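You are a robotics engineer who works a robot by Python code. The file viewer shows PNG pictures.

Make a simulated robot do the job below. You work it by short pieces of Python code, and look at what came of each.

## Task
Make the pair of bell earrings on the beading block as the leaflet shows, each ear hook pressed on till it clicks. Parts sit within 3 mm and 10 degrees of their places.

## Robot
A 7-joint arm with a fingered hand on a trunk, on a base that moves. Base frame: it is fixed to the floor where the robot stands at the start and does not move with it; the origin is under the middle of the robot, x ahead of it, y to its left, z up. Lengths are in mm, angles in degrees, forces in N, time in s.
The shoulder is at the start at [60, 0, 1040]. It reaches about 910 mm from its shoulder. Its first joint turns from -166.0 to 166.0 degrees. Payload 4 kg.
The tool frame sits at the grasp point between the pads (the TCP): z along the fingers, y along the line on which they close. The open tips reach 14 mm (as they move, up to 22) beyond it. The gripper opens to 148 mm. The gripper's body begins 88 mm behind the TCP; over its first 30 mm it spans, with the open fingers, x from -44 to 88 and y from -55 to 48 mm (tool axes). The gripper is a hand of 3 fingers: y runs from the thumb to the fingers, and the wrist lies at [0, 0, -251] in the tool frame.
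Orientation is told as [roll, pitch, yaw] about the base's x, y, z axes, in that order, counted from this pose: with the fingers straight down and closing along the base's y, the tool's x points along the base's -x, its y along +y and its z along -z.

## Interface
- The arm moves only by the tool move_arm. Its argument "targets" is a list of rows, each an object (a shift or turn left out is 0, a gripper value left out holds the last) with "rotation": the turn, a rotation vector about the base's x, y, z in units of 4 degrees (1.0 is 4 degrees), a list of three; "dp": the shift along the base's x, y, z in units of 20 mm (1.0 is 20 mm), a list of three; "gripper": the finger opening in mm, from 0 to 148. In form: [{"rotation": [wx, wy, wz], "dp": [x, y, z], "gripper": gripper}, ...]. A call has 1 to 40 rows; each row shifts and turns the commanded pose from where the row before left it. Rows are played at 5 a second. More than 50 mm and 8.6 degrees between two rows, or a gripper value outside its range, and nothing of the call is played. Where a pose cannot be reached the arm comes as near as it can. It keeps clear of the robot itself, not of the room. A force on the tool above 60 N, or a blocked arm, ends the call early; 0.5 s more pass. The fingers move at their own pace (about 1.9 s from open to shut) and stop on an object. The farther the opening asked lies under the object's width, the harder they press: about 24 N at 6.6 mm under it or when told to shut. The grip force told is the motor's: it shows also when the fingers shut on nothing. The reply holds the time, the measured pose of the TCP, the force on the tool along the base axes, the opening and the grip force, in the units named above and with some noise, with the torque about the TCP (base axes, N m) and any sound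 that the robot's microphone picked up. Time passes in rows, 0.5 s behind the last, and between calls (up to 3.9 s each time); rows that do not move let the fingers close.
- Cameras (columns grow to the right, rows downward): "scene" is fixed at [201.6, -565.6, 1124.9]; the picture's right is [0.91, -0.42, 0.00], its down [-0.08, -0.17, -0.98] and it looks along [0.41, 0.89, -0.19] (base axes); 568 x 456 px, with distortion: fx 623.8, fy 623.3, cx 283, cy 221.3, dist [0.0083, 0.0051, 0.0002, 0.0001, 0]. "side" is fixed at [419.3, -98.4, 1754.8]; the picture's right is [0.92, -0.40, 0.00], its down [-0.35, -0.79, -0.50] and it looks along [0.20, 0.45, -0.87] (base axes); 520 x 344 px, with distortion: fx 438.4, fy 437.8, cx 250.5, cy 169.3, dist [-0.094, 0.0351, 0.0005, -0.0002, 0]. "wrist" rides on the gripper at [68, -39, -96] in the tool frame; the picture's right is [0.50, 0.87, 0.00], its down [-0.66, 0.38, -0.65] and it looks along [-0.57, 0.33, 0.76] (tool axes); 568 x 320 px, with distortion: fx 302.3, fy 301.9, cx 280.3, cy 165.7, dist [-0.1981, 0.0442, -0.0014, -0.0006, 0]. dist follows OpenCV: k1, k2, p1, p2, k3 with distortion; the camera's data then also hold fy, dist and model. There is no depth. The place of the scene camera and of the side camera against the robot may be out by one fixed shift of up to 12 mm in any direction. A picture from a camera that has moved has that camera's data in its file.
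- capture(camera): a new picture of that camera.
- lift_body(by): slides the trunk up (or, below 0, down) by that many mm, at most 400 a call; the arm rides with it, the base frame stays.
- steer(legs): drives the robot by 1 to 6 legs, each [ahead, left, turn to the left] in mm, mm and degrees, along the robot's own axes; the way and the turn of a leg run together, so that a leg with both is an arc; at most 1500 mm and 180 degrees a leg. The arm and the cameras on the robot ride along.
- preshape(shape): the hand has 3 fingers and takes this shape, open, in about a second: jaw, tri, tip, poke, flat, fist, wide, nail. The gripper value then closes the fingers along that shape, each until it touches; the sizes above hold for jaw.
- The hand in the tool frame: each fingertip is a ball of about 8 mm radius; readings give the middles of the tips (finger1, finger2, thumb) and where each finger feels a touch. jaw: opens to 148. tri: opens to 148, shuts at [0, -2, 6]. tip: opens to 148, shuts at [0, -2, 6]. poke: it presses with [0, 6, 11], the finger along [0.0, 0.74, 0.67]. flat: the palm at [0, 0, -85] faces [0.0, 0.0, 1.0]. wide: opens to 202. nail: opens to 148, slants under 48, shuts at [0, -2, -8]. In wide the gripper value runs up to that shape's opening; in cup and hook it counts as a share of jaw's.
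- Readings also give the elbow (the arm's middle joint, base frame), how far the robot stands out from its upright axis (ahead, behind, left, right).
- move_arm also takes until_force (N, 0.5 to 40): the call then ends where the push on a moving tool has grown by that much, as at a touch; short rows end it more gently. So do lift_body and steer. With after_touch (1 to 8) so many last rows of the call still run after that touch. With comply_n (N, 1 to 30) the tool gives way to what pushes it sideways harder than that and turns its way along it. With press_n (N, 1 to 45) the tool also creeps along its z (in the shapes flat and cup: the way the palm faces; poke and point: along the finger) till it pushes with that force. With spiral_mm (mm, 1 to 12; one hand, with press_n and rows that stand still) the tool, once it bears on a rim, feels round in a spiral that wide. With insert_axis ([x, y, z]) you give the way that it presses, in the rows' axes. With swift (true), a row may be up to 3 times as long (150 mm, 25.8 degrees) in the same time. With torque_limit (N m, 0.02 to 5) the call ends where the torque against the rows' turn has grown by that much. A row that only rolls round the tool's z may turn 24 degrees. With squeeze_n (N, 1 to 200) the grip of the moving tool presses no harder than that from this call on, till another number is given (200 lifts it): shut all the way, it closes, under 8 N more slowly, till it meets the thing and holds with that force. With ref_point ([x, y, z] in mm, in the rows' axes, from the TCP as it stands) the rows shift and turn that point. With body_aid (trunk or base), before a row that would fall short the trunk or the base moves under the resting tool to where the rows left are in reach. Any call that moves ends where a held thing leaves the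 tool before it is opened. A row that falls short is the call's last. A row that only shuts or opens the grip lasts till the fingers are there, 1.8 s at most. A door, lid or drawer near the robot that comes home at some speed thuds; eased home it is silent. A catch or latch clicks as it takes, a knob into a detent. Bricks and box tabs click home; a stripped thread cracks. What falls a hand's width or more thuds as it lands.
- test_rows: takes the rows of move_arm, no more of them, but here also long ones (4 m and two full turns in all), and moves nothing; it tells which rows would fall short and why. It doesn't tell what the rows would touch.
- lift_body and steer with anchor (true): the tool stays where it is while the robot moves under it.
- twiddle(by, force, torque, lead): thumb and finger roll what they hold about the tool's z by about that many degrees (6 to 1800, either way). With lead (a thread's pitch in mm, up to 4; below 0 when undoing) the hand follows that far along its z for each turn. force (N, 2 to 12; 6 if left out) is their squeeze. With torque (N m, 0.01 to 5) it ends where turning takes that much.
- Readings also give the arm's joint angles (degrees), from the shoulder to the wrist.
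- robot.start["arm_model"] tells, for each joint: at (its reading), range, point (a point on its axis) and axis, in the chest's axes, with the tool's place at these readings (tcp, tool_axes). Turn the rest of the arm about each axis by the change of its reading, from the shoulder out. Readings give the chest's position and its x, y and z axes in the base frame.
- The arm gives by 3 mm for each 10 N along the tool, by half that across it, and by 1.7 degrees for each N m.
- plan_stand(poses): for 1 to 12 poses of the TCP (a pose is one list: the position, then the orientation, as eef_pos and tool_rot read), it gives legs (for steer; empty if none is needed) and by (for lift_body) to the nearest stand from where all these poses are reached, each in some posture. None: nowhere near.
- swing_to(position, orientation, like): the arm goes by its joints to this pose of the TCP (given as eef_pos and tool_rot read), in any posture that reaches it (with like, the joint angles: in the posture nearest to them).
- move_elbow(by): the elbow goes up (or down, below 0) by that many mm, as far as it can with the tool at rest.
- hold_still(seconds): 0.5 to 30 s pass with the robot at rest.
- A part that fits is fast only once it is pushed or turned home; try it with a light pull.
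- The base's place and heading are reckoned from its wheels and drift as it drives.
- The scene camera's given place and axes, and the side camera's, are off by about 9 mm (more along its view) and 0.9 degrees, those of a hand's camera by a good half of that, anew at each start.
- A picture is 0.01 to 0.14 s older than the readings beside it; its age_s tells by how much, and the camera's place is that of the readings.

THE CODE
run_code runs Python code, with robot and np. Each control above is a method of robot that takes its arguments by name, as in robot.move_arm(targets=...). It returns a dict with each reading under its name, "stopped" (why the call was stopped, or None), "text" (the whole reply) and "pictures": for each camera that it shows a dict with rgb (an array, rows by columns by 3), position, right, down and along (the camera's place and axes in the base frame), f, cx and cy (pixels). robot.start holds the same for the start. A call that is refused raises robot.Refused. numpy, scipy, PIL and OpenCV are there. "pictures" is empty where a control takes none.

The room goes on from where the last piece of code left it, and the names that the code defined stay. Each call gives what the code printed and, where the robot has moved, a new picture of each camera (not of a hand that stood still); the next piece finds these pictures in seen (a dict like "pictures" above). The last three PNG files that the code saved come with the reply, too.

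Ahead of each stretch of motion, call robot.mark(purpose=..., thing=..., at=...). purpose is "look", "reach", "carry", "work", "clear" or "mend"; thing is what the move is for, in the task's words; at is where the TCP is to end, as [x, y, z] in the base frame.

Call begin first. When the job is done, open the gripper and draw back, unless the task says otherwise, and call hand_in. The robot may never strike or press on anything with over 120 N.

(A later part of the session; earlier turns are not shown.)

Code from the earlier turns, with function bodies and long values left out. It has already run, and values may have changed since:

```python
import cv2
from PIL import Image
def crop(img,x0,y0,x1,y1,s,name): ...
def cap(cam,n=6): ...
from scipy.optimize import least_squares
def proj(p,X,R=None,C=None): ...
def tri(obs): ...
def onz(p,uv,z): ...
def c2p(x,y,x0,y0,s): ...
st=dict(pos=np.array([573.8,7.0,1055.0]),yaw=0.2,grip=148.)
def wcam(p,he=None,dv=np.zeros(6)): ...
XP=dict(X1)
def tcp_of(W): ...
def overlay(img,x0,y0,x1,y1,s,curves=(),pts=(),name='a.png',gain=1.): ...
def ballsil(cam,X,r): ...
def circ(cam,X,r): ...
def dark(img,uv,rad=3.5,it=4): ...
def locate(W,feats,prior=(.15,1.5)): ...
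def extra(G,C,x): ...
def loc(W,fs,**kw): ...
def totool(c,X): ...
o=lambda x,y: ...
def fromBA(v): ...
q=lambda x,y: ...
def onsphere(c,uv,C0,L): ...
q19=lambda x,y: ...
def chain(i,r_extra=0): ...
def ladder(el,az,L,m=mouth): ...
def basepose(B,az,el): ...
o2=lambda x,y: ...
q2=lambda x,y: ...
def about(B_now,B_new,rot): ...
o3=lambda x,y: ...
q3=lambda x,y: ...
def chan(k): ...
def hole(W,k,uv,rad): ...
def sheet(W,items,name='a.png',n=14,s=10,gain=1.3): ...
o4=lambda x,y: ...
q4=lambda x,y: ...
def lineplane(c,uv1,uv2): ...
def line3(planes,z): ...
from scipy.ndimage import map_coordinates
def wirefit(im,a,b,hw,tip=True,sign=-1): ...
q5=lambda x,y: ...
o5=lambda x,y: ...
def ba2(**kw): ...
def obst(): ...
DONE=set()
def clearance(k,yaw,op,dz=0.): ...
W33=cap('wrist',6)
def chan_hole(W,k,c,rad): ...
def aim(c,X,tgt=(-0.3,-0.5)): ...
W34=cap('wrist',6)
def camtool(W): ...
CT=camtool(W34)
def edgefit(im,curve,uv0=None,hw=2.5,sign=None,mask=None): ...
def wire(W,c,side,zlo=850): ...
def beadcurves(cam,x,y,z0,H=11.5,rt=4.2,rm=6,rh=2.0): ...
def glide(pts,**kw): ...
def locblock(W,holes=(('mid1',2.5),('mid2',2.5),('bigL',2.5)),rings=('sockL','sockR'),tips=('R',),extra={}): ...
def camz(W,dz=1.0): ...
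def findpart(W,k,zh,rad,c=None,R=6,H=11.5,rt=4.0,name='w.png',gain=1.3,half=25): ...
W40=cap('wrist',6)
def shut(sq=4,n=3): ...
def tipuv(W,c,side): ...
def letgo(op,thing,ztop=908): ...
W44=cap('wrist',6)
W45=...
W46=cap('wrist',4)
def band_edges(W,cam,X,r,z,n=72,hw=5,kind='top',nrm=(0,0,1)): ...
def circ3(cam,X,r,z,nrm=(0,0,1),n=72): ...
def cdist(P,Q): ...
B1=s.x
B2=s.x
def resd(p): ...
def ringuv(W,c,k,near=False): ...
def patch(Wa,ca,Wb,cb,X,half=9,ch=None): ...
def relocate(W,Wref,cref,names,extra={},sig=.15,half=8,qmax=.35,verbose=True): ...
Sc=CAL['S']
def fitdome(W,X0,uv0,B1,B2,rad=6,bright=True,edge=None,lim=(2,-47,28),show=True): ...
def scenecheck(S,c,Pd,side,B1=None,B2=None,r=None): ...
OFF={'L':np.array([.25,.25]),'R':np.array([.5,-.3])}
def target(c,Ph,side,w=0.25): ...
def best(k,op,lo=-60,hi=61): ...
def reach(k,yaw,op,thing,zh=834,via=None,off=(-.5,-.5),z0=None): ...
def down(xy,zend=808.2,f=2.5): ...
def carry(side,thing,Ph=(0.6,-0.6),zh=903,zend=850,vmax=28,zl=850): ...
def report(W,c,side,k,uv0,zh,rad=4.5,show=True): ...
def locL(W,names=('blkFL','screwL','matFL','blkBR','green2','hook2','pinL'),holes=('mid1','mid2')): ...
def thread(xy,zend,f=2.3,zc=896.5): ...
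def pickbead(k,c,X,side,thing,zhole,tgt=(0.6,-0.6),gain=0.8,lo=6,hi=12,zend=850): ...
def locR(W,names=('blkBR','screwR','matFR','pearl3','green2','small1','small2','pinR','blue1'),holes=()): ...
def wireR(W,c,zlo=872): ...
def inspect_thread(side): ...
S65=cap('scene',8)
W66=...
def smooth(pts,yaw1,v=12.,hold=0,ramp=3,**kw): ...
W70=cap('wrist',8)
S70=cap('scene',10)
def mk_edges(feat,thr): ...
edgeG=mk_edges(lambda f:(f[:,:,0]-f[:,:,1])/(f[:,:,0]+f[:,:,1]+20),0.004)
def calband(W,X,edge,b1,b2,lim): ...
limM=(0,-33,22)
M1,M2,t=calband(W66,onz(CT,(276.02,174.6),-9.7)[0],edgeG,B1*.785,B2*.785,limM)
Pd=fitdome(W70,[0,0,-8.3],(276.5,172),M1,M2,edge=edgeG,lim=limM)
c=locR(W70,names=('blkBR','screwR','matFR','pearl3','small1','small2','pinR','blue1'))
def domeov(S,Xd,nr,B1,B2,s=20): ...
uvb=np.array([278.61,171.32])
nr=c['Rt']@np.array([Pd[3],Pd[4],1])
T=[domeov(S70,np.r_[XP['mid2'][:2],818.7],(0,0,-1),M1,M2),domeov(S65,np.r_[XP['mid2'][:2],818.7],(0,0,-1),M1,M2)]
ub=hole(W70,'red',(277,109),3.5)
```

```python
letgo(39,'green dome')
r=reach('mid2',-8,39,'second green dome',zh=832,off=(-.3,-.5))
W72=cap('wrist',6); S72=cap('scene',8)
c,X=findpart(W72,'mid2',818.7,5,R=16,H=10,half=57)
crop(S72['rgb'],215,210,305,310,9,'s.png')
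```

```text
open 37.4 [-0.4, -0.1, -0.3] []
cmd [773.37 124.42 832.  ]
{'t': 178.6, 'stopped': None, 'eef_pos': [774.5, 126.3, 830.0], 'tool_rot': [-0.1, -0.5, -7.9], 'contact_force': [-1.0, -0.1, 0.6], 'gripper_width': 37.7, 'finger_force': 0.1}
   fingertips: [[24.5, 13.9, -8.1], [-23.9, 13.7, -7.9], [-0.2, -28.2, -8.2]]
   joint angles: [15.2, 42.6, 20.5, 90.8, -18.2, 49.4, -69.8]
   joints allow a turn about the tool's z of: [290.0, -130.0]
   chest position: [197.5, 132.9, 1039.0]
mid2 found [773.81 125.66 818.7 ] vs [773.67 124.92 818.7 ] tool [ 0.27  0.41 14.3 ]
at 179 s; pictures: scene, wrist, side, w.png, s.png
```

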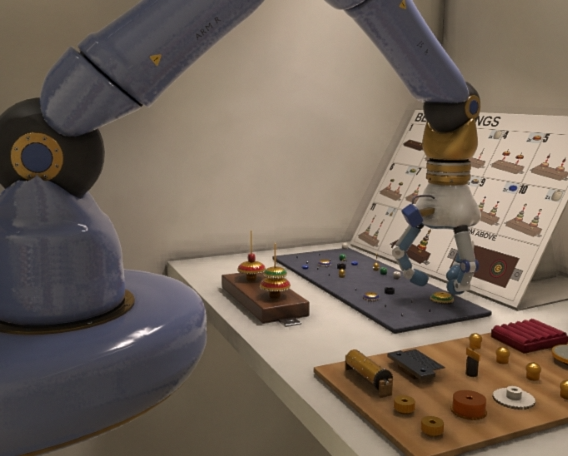

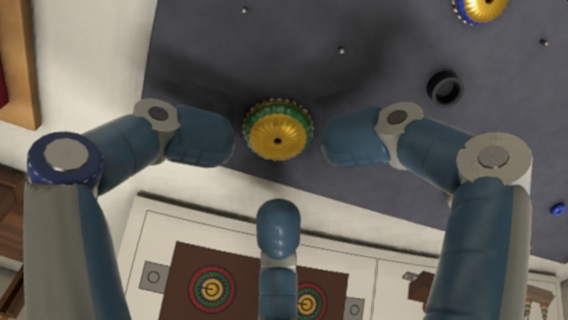

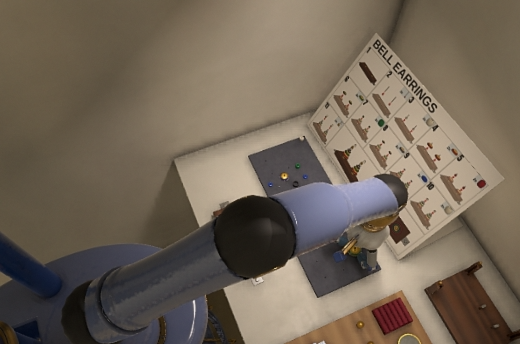

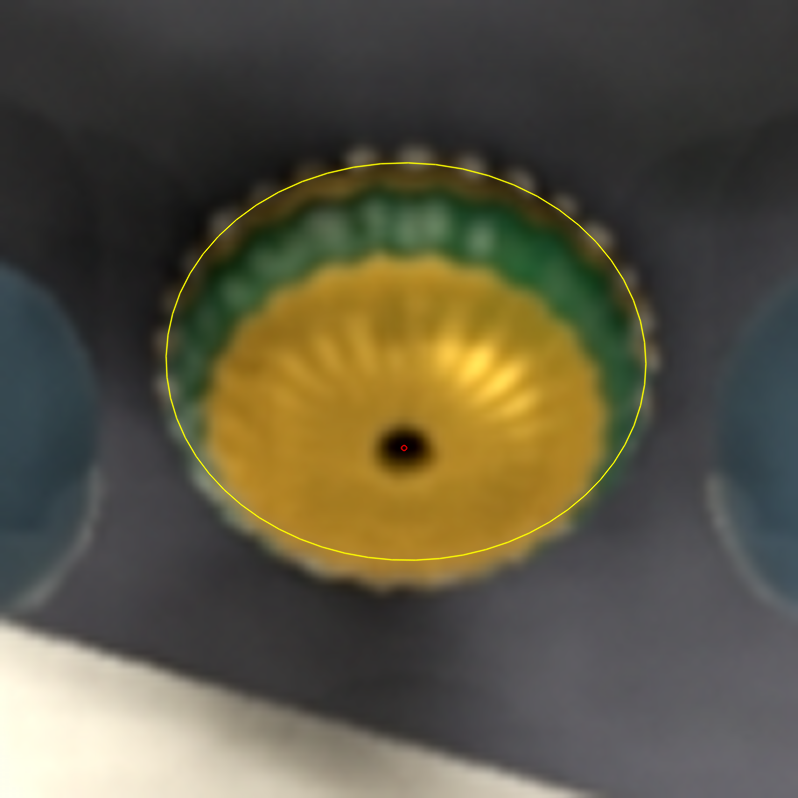

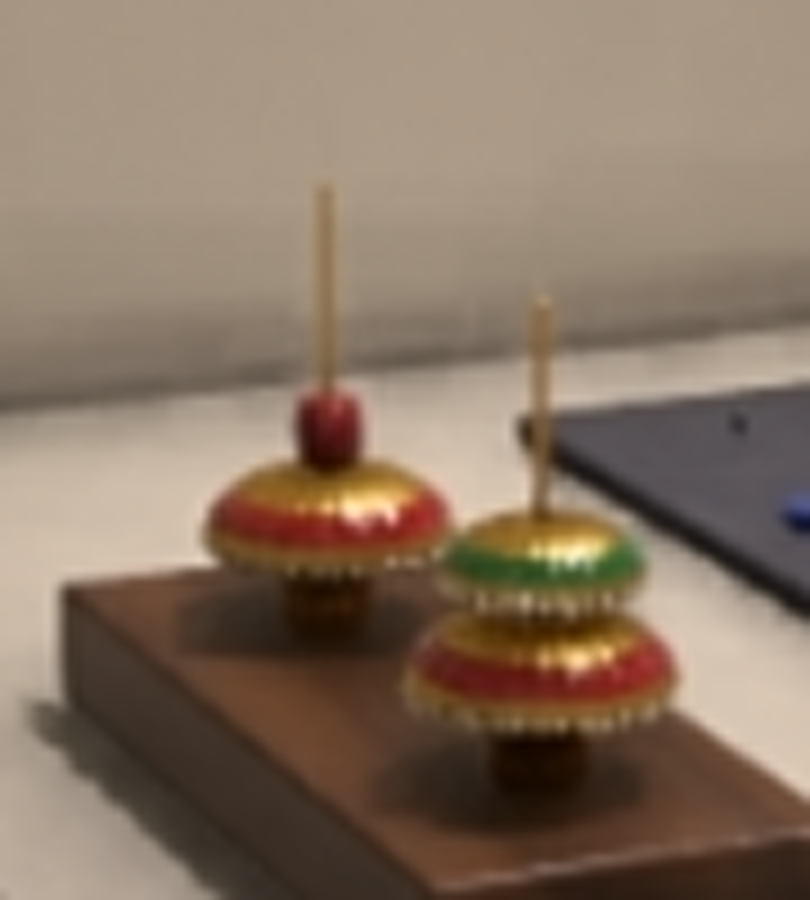

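```python
xy=st['pos'][:2]+0.7*(aim(c,X,(0.6,0.0))-st['pos'][:2]); print(xy)
down(xy,807.9)
if st['pos'][2]<811:
    r=shut(); W73=cap('wrist',6)
    uvh=dark(W73['f32'],proj(CT,[0.5,0,-9.7])[0],6); print(uvh,onz(CT,uvh,-9.7).round(2))
    overlay(W73['rgb'],215,100,340,215,5,name='w0.png',gain=1.3)
    if 24<r['gripper_width']<30:
        DONE.add('mid2')
        robot.mark(purpose='carry',thing='second green dome onto the left pin',at=[546.3,291.2,858])
        x,y,_=st['pos']
        r=smooth([(x,y,850),(x-25,y+18,890),(620,238,918),(553,286,921),(546.4,291.2,912),(546.4,291.2,901)],0,v=12.5,hold=1,yawspan=(.1,.7))
        W74=cap('wrist',8); S74=cap('scene',10)
        overlay(W74['rgb'],215,100,340,215,7,name='w.png',gain=1.1)
```

```text
[773.743 124.671]
cmd [773.74 124.67 807.9 ]
{'t': 180.1, 'stopped': None, 'eef_pos': [773.5, 126.5, 809.2], 'tool_rot': [0.0, -0.5, -7.8], 'contact_force': [0.3, 0.6, 0.5], 'gripper_width': 37.8, 'finger_force': 0.0}
   fingertips: [[24.5, 13.9, -8.1], [-23.9, 13.7, -7.9], [-0.2, -28.2, -8.2]]
   touch: [[21.8, 8.8, -0.2], -, -]
   joint angles: [14.6, 44.9, 19.7, 91.3, -19.0, 46.7, -69.1]
   joints allow a turn about the tool's z of: [290.0, -130.0]
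   chest position: [197.5, 132.9, 1039.0]
{'t': 181.1, 'stopped': None, 'eef_pos': [773.7, 126.5, 809.0], 'tool_rot': [0.0, -0.5, -7.9], 'contact_force': [0.2, 0.3, 1.2], 'gripper_width': 26.6, 'finger_force': 4.2}
   mean force: [0.32, 0.31, 1.48]
   fingertips: [[19.7, 10.0, -8.4], [-17.9, 10.6, -8.0], [0.5, -21.5, -8.0]]
   touch: [[13.5, 8.8, -1.8], [-14.6, 8.5, -2.6], [-1.3, -16.1, -2.8]]
   joint angles: [14.6, 44.9, 19.7, 91.2, -19.0, 46.6, -69.1]
   joints allow a turn about the tool's z of: [290.0, -130.0]
   chest position: [197.5, 132.9, 1039.0]
[276.982 175.938] [[ 0.85  0.24 -9.7 ]]
cmd [546.4 291.2 901. ] 32 rows
{'t': 187.7, 'stopped': None, 'eef_pos': [546.3, 292.7, 900.9], 'tool_rot': [-0.1, -0.2, 0.1], 'contact_force': [-0.1, 0.2, -0.3], 'gripper_width': 25.5, 'finger_force': 3.7}
   fingertips: [[18.2, 9.2, -8.3], [-18.8, 9.2, -7.7], [0.2, -21.5, -8.3]]
   touch: [[12.3, 9.9, -1.1], [-13.3, 6.6, -0.6], [-1.0, -15.5, -0.3]]
   joint angles: [3.2, 10.1, 34.5, 129.6, -8.7, 42.3, -52.6]
   joints allow a turn about the tool's z of: [230.0, -170.0]
   chest position: [197.5, 133.0, 1039.0]
at 188 s; pictures: scene, wrist, side, w0.png, w.png
```

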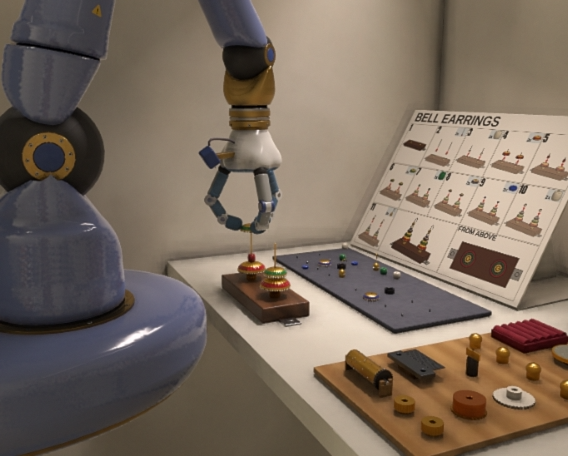

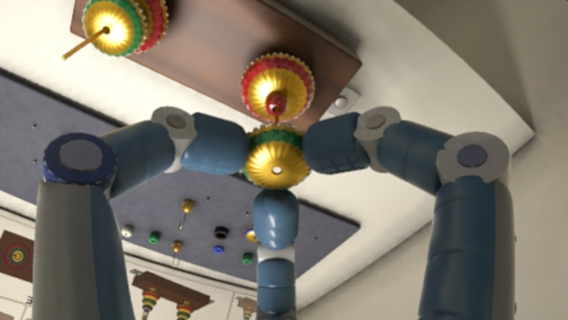

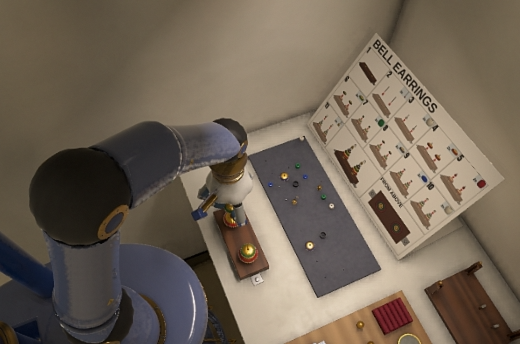

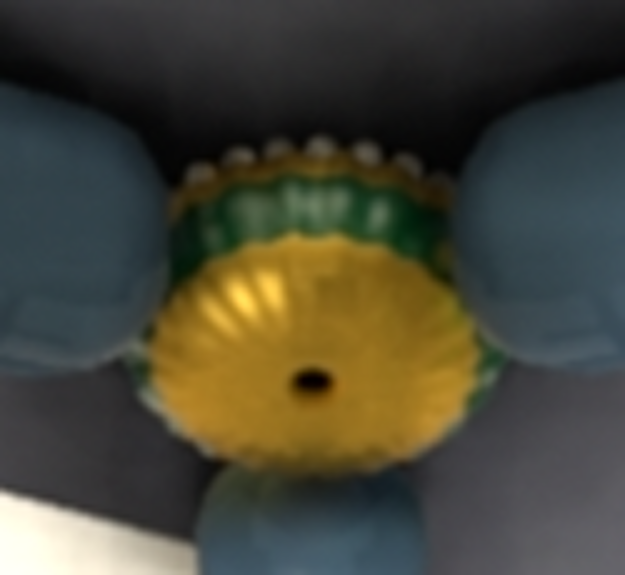

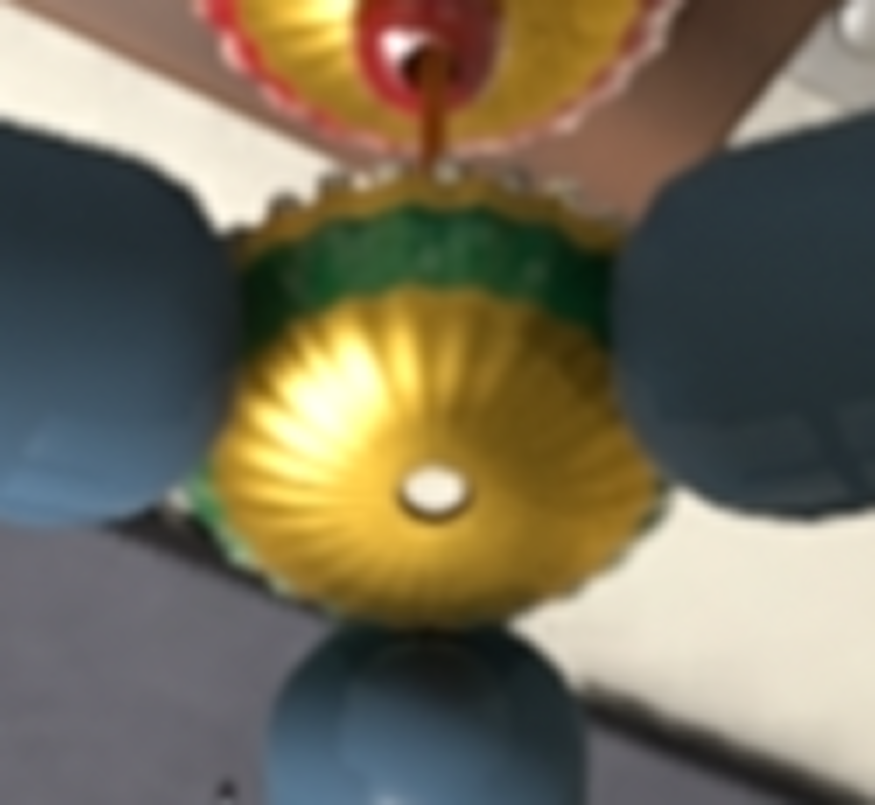

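```python
Pd=fitdome(W74,[0,0,-6.5],(276.5,169.5),M1,M2,edge=edgeG,lim=limM,show=False)
c=locL(W74,names=('blkFL','screwL','matFL','green2','hook2','pinL','pearl3','green1'),holes=()); print({k:v.tolist() for k,v in c['res'].items()},c['tcp']-st['pos'])
uvb=proj(CT,Pd[:3])[0]; nr=c['Rt']@np.array([Pd[3],Pd[4],1]); T=[]
for z in (907.5,908.3,909.1,909.9):
    Xw=onz(c,uvb,z)[0]; print(z,(XP['tipL']-Xw)[:2].round(2),totool(c,Xw).round(2)); T.append(domeov(S74,Xw,nr,M1,M2))
Image.fromarray(np.vstack([np.hstack(T[:2]),np.hstack(T[2:])])).save('s.png')
```

```text
dome [-2.26  1.48 -2.15] tilt [-4.9  1.3] res 0.27 [276.65 169.43]
skip pearl3 0.56
skip green1 0.36
{'blkFL': [-0.31, 0.05], 'screwL': [0.61, -0.07], 'matFL': [0.14, -0.01], 'green2': [-0.0, -0.07], 'hook2': [-0.14, -0.1], 'pinL': [0.0, 0.08]} [-0.076  0.271  0.297]
907.5 [ 0.11 -0.28] [ 0.95  0.01 -6.21]
908.3 [0.73 0.06] [ 1.57 -0.33 -7.01]
909.1 [1.35 0.41] [ 2.19 -0.68 -7.81]
909.9 [1.97 0.75] [ 2.8  -1.02 -8.62]
at 188 s; pictures: s.png
```

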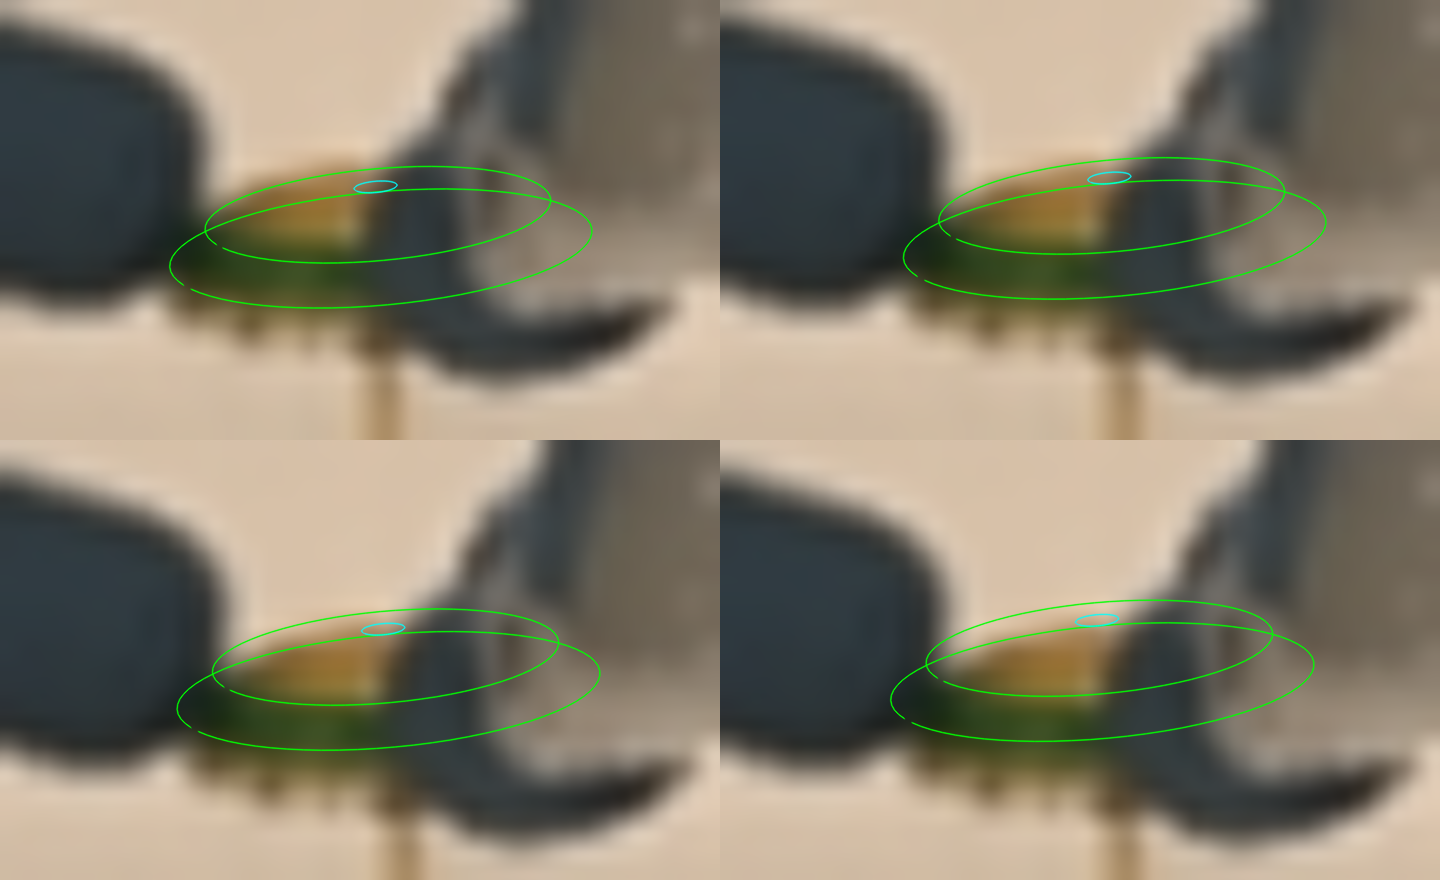

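```python
r=thread(st['pos'][:2]+[0.25,-0.05],859,zc=890.5)
W75,S75=inspect_thread('L')
best('green1',22); best('green2',22)
```

```text
cmd [546.65 291.15 859.  ]
{'t': 190.8, 'stopped': None, 'eef_pos': [547.6, 292.1, 857.4], 'tool_rot': [0.0, -0.1, 0.0], 'contact_force': [0.2, 0.3, -0.2], 'gripper_width': 25.5, 'finger_force': 3.9}
   fingertips: [[18.2, 9.2, -8.3], [-18.8, 9.2, -7.7], [0.2, -21.5, -8.3]]
   touch: [[12.2, 8.2, -0.8], [-13.8, 7.3, 0.3], [-0.9, -16.4, -0.2]]
   joint angles: [-0.1, 16.5, 31.6, 131.8, -15.3, 34.9, -46.7]
   joints allow a turn about the tool's z of: [290.0, -170.0]
   chest position: [197.5, 133.0, 1039.0]
green1 22 [(-60, 0.1, 'small1'), (-50, 3.3, 'small1'), (-40, 0.8, 'pinL'), (-30, -0.1, 'pinL'), (-20, 1.4, 'pinL'), (-10, -0.3, 'blue2'), (0, -2.4, 'blue2'), (10, -3.6, 'post8'), (20, -4.6, 'post8'), (30, -3.6, 'post8'), (40, -1.4, 'small1'), (50, -1.6, 'small1'), (60, 0.1, 'small1')]
green2 22 [(-60, -9.5, 'hook2'), (-50, -9.5, 'hook2'), (-40, -9.5, 'hook2'), (-30, -7.0, 'hook2'), (-20, -3.6, 'hook2'), (-10, -4.7, 'pearl3'), (0, -9.0, 'pearl3'), (10, -9.5, 'pearl3'), (20, -9.0, 'pearl3'), (30, -9.5, 'hook2'), (40, -9.5, 'hook2'), (50, -9.5, 'hook2'), (60, -9.5, 'hook2')]
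at 191 s; pictures: scene, wrist, side, w.png
```

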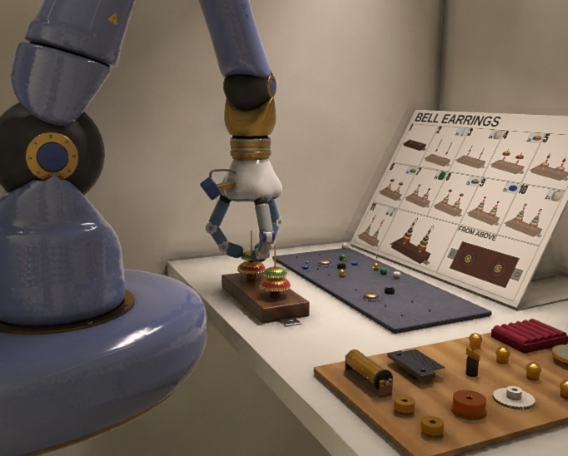

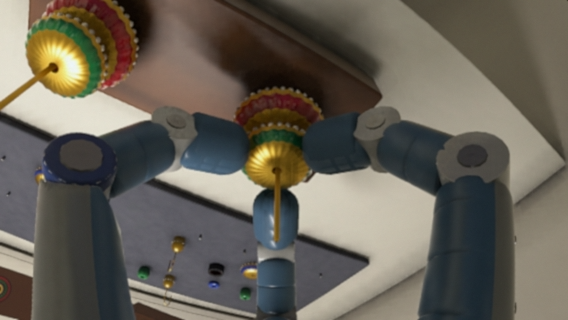

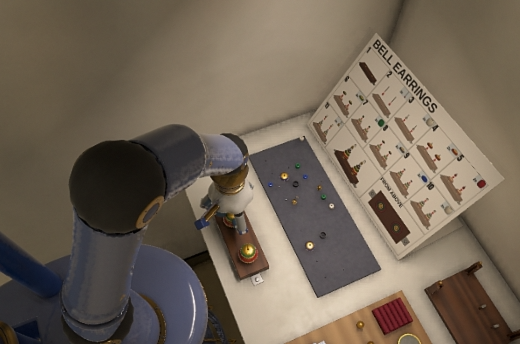

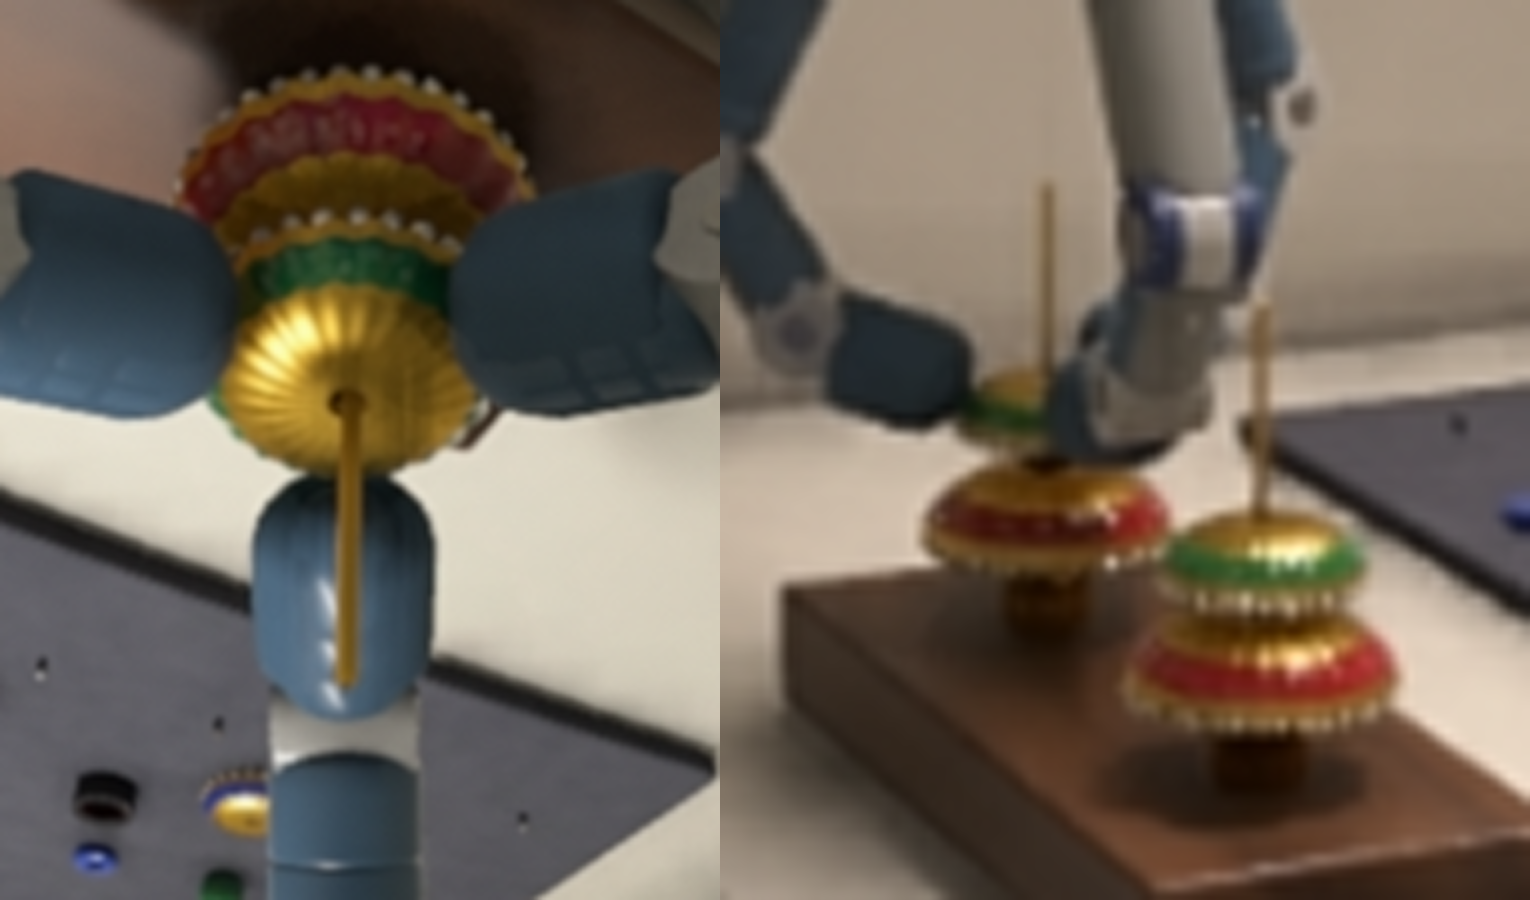

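```python
def auto_loc(W,holes):
    c0=wcam(W); F={k:(chan_hole(W,k,c0,rad),.3) for k,rad in holes}; c=locate(W,F); c['Rt']=tcp_of(W)[1]; print({k:v.tolist() for k,v in c['res'].items()}); return c
CV={}
CV['33']=(W33,auto_loc(W33,[('small1',3.5),('green2_h',2.5),('pearl3_h',2.5),('red1_h',2.5),('red2_h',2.5),('small2',3.5)]))
CV['34']=(W34,auto_loc(W34,[('small1',3.5),('green2_h',2.5),('red2_h',2.5)]))
CV['40']=(W40,auto_loc(W40,[('bigR_n',4.5),('pearl2_h',3.5),('pearl3_h',2.5),('blue2_h',2.2)]))
CV['44']=(W44,auto_loc(W44,[('bigR_n',4.5),('pearl3_h',3),('green2_h',3),('small1',2.5),('bigL',2.2),('blue1_h',2.2)]))
CV['45']=(W45,auto_loc(W45,[('pearl3_h',3.5),('green2_h',3),('small1',2.5),('blue1_h',2.2)]))
CV['46']=(W46,auto_loc(W46,[('pearl3_h',3.5),('green2_h',3),('small1',2.5),('blue1_h',2.2)]))
def hooksheet(k,views,name,half=32,s=7):
    T=[]
    for v in views:
        W,c=CV[v]; u=proj(c,np.r_[XP[k][:2],826])[0]; x0,y0=int(u[0])-half,int(u[1])-half
        im=cv2.copyMakeBorder(W['rgb'],100,100,100,100,cv2.BORDER_CONSTANT); t=overlay(im,x0+100,y0+100,x0+100+2*half,y0+100+2*half,s,name=None,gain=1.4)
        cv2.putText(t,'%s (%d,%d)'%(v,x0,y0),(3,16),0,.55,(255,255,255),1); T.append(t)
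    while len(T)%4: T.append(np.zeros_like(T[0]))
    Image.fromarray(np.vstack([np.hstack(T[i:i+4]) for i in range(0,len(T),4)])).save(name)
for v in ('W20','W26','W8'): CV[v]=(globals()[v],fromBA(v))
hooksheet('hook1',['33','34','40','44','45','W20','W26','W8'],'h1.png'); hooksheet('hook2',['33','34','44','45','46','W20','W26','W8'],'h2.png')
```

```text
{'small1': [-0.14, 0.31], 'green2_h': [-0.23, -0.01], 'pearl3_h': [0.05, 0.17], 'red1_h': [0.47, -0.02], 'red2_h': [-0.05, -0.54], 'small2': [0.1, -0.12]}
{'small1': [-0.11, 0.48], 'green2_h': [-0.12, -0.11], 'red2_h': [0.44, -0.35]}
{'bigR_n': [-0.1, 0.25], 'pearl2_h': [-0.07, -0.17], 'pearl3_h': [0.15, 0.18], 'blue2_h': [0.04, -0.52]}
{'bigR_n': [-0.52, 0.0], 'pearl3_h': [0.11, -0.11], 'green2_h': [0.16, 0.08], 'small1': [-0.23, 0.09], 'bigL': [0.08, -0.38], 'blue1_h': [0.27, 0.2]}
{'pearl3_h': [0.01, 0.0], 'green2_h': [-0.0, 0.05], 'small1': [-0.29, 0.02], 'blue1_h': [0.22, -0.09]}
{'pearl3_h': [-0.02, 0.08], 'green2_h': [-0.0, -0.01], 'small1': [-0.04, -0.03], 'blue1_h': [0.07, -0.05]}
at 191 s; pictures: h1.png, h2.png
```

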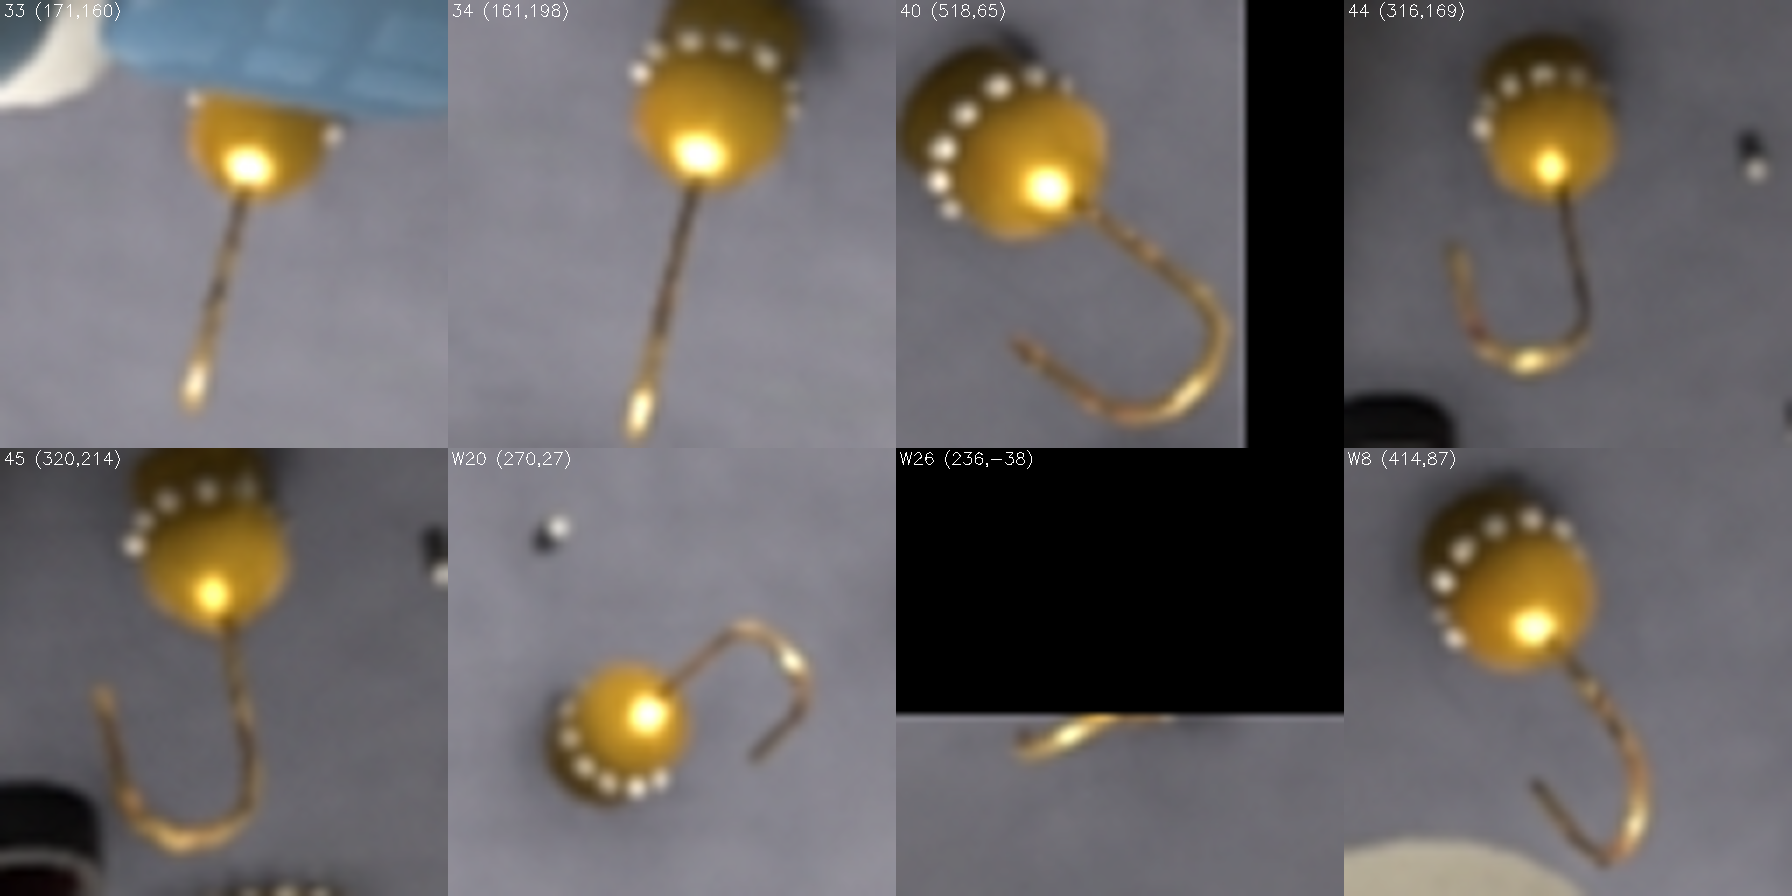

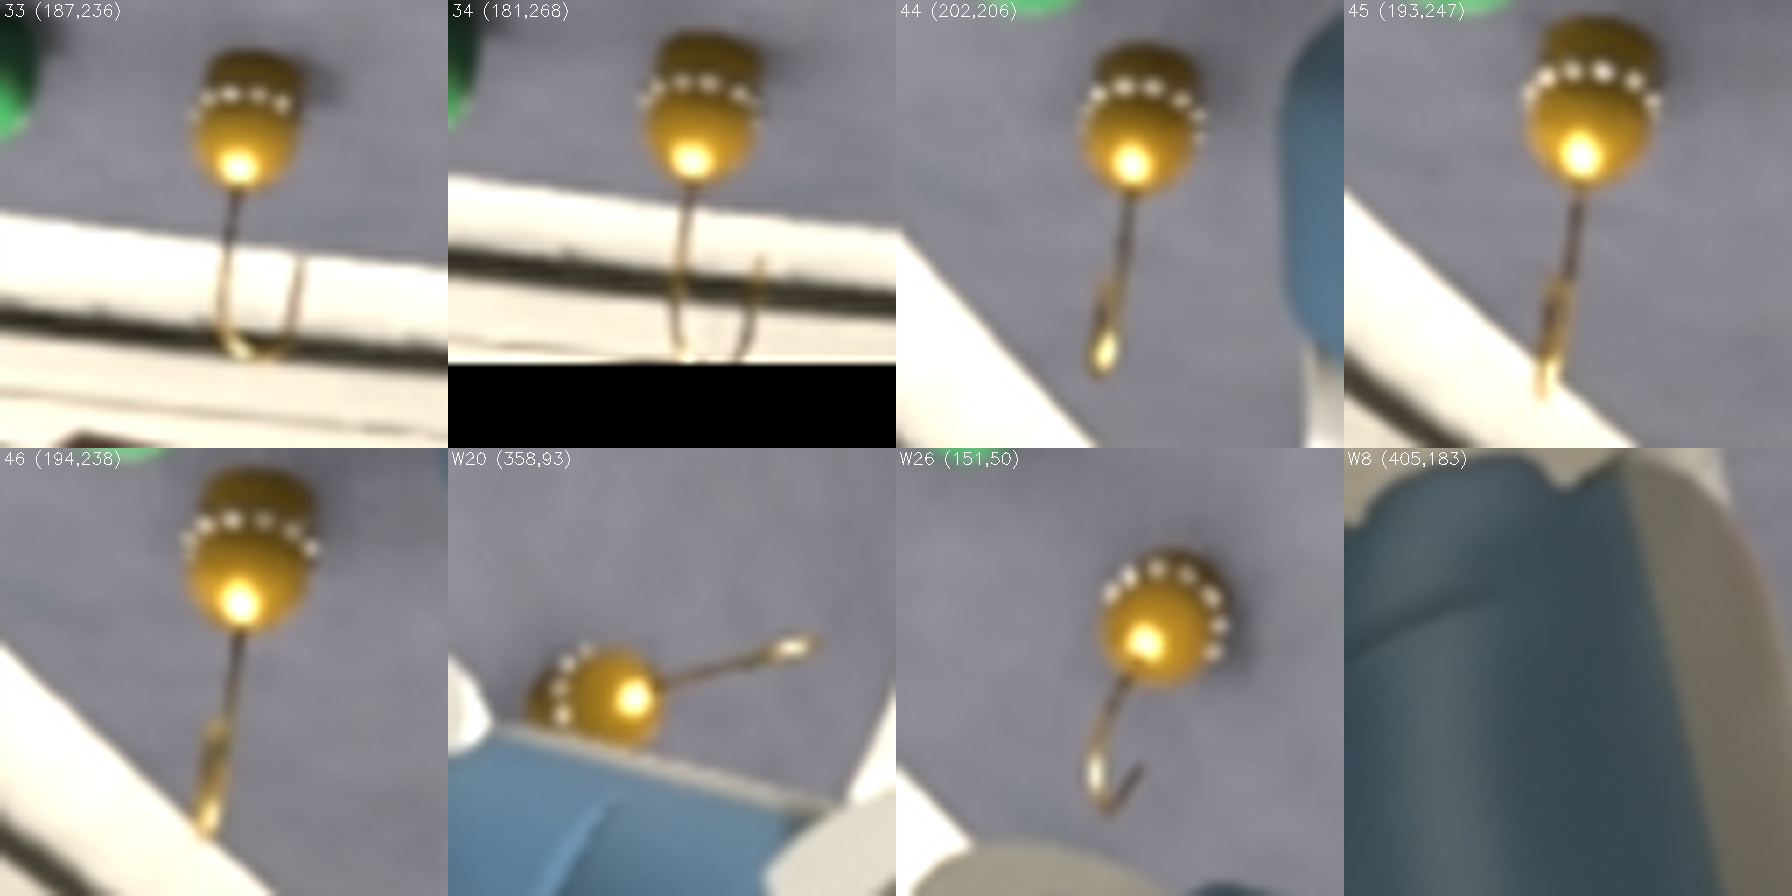

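```python
def T3(obs): 
    X,e=tri([(CV[v][1],c2p(x,y,x0,y0,7)) for v,x,y,x0,y0 in obs]); print(X.round(2),[a.tolist() for a in e]); return X
e1=T3([('40',119,343,518,65),('44',113,243,316,169),('45',102,242,320,214),('W20',304,314,270,27),('W8',191,334,414,87)])
b1=T3([('40',179,200,518,65),('44',218,190,316,169),('45',228,170,320,214),('W20',217,245,270,27),('W8',208,200,414,87),('34',250,180,161,198)])
e2=T3([('33',300,258,187,236),('34',314,256,181,268),('44',211,275,202,206),('W26',244,317,151,50)])
b2=T3([('33',235,190,187,236),('34',242,183,181,268),('44',234,192,202,206),('W26',234,227,151,50),('W20',210,240,358,93)])
for e,b in((e1,b1),(e2,b2)): d=e-b; print('curl az',np.degrees(np.arctan2(d[1],d[0])),'span',np.hypot(*d[:2]))
def hookwire(base,az,span=12.,zb=825.,ztop=843.,zend=828.):
    u=np.array([np.cos(np.radians(az)),np.sin(np.radians(az)),0]); r=span/2; zc=ztop-r; t=np.linspace(0,np.pi,20)
    B=np.r_[base[:2],0]
    return np.vstack([B+[0,0,zb],B+r*(1-np.cos(t))[:,None]*u+np.c_[0*t,0*t,zc+r*np.sin(t)],B+span*u+[0,0,zend]])
def hookov(k,b,az,views,name,**kw):
    T=[]
    for v in views:
        W,c=CV[v]; u=proj(c,np.r_[XP[k][:2],826])[0]; half=36; x0,y0=int(u[0])-half,int(u[1])-half
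        im=cv2.copyMakeBorder(W['rgb'],100,100,100,100,cv2.BORDER_CONSTANT)
        cv=[(proj(c,hookwire(b,az,**kw))+100,(0,255,0)),(circ(c,np.r_[b[:2],809],5.0)+100,(0,255,255)),(circ(c,np.r_[b[:2],816],5.6)+100,(255,0,0)),(ballsil(c,np.r_[b[:2],819],5.5)+100,(255,255,0))]
        T.append(overlay(im,x0+100,y0+100,x0+100+2*half,y0+100+2*half,6,name=None,gain=1.4,curves=cv))
    return np.hstack(T)
az1=np.degrees(np.arctan2(*(e1-b1)[1::-1])); az2=np.degrees(np.arctan2(*(e2-b2)[1::-1]))
Image.fromarray(np.vstack([hookov('hook1',b1,az1,['34','40','44','W8'],None),hookov('hook2',b2,az2,['33','44','45','W26'],None)])).save('h1.png')
```

```text
[708.57 282.53 825.39] [[0.9, -0.4], [-0.2, 0.1], [-0.9, -0.3], [-0.2, -0.2], [-0.2, 0.1]]
[699.78 283.92 821.36] [[1.3, 0.3], [0.2, 0.1], [-1.4, 0.8], [-0.7, 0.7], [0.0, -0.9], [-0.1, -0.2]]
[776.97 301.15 825.22] [[0.2, 0.0], [-0.4, -0.1], [-0.2, 0.1], [0.3, -0.0]]
[772.17 294.47 821.62] [[0.7, 0.5], [0.3, 0.9], [-0.6, 0.1], [1.1, -1.6], [-0.1, 0.7]]
curl az -8.972351745481085 span 8.893393416602471
curl az 54.32559814135436 span 8.228480405430549
at 191 s; pictures: h1.png
```

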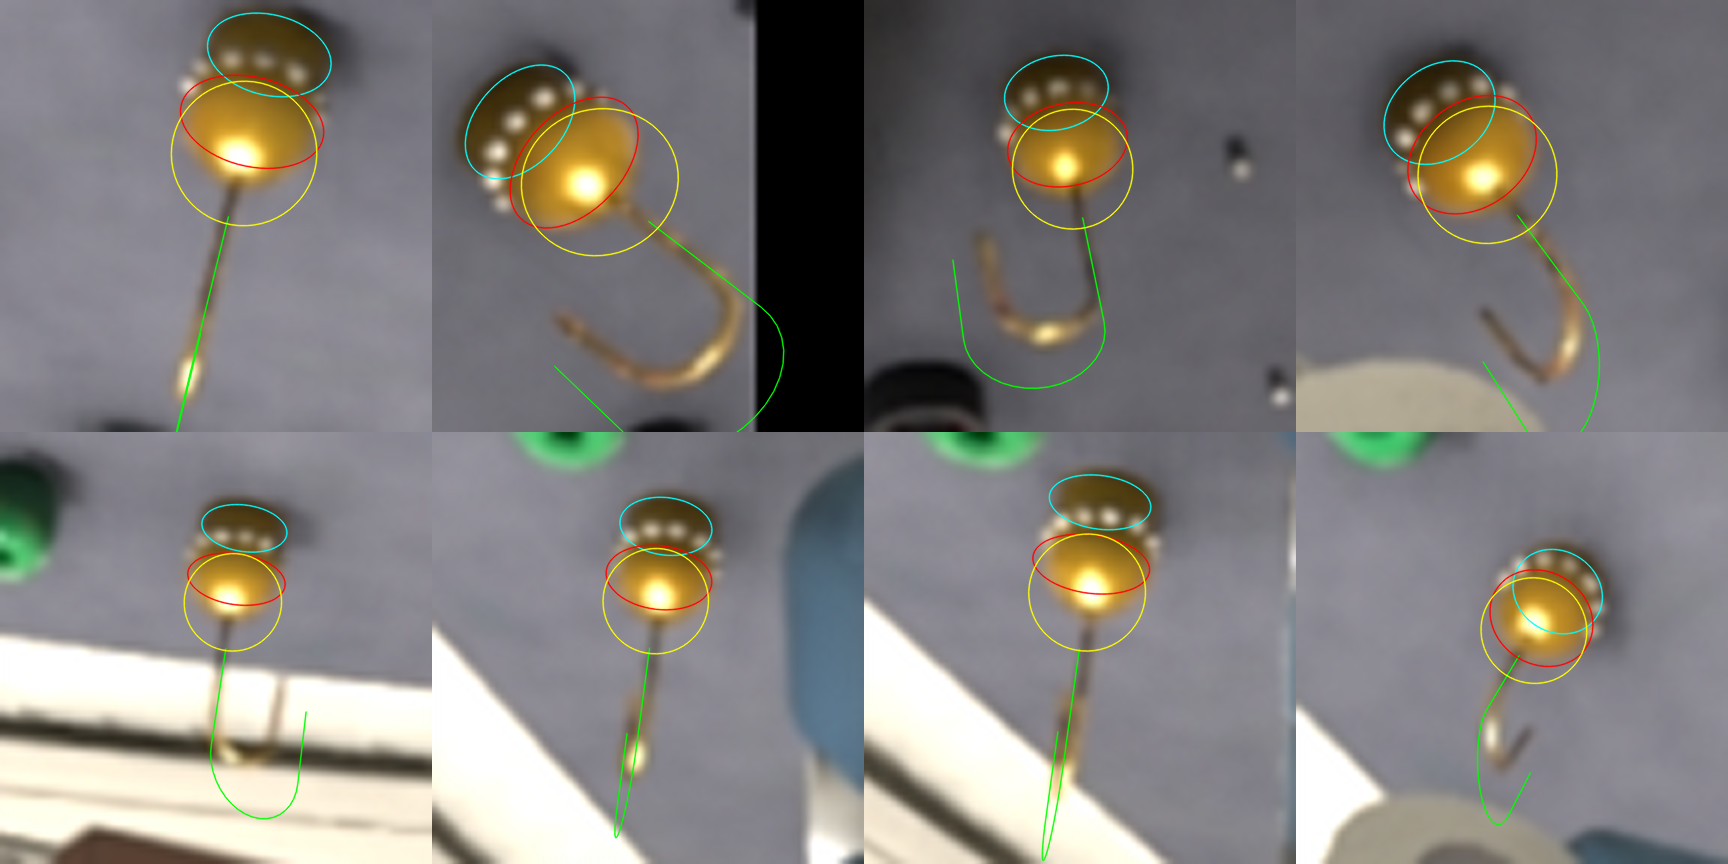

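```python
HK={'hook1':(np.array([699.6,283.7]),az1),'hook2':(np.array([771.7,294.3]),az2)}
_obst0=obst
def obst():
    o=_obst0()
    for k,(b,az) in HK.items():
        if k in DONE: continue
        o[k]=(b,6.2,11.); u=np.array([np.cos(np.radians(az)),np.sin(np.radians(az))])
        for i,d in enumerate((0,4.5,9)): o['w%d'%i+k]=(b+u*d,0.7,28.)
    return o
for k,op,rg in [('green2',21,range(-36,-16,2)),('green1',22,range(-58,-42,2))]:
    print(k,[(y,round(float(clearance(k,y,op)[0]),1),clearance(k,y,op)[1]) for y in rg])
letgo(39,'second green dome')
r=reach('green1',-50,22,'green bead',zh=832)
W76=cap('wrist',6); S76=cap('scene',8)
c,X=findpart(W76,'green1',819.2,3.2,R=5.9,H=11.5,rt=4)
crop(S76['rgb'],215,210,305,310,9,'s.png')
```

```text
green2 [(-36, -2.2, 'hook2'), (-34, -1.3, 'hook2'), (-32, -0.5, 'hook2'), (-30, 0.3, 'hook2'), (-28, 1.1, 'hook2'), (-26, 1.8, 'hook2'), (-24, 1.6, 'pearl3'), (-22, 0.7, 'pearl3'), (-20, -0.1, 'pearl3'), (-18, -0.9, 'pearl3')]
green1 [(-58, 0.7, 'small1'), (-56, 1.2, 'small1'), (-54, 1.8, 'small1'), (-52, 2.5, 'small1'), (-50, 3.3, 'small1'), (-48, 3.4, 'pinL'), (-46, 2.6, 'pinL'), (-44, 1.9, 'pinL')]
open 38.3 [0.1, 0.2, 0.5] []
cmd [749.34 369.5  832.  ]
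{'t': 194.8, 'stopped': None, 'eef_pos': [749.8, 371.4, 831.9], 'tool_rot': [-0.2, -0.1, -49.9], 'contact_force': [1.3, 0.4, 0.0], 'gripper_width': 22.2, 'finger_force': 0.1}
   fingertips: [[16.2, 8.3, -8.5], [-16.2, 8.9, -8.6], [-0.2, -18.4, -8.4]]
   joint angles: [-14.8, 47.1, 17.2, 81.1, -15.7, 54.4, -3.8]
   joints allow a turn about the tool's z of: [220.0, -190.0]
   chest position: [197.6, 133.0, 1039.0]
green1 found [749.86 369.78 819.2 ] vs [749.84 370.   819.2 ] tool [-0.37 -0.26 13.8 ]
at 195 s; pictures: scene, wrist, side, w.png, s.png
```

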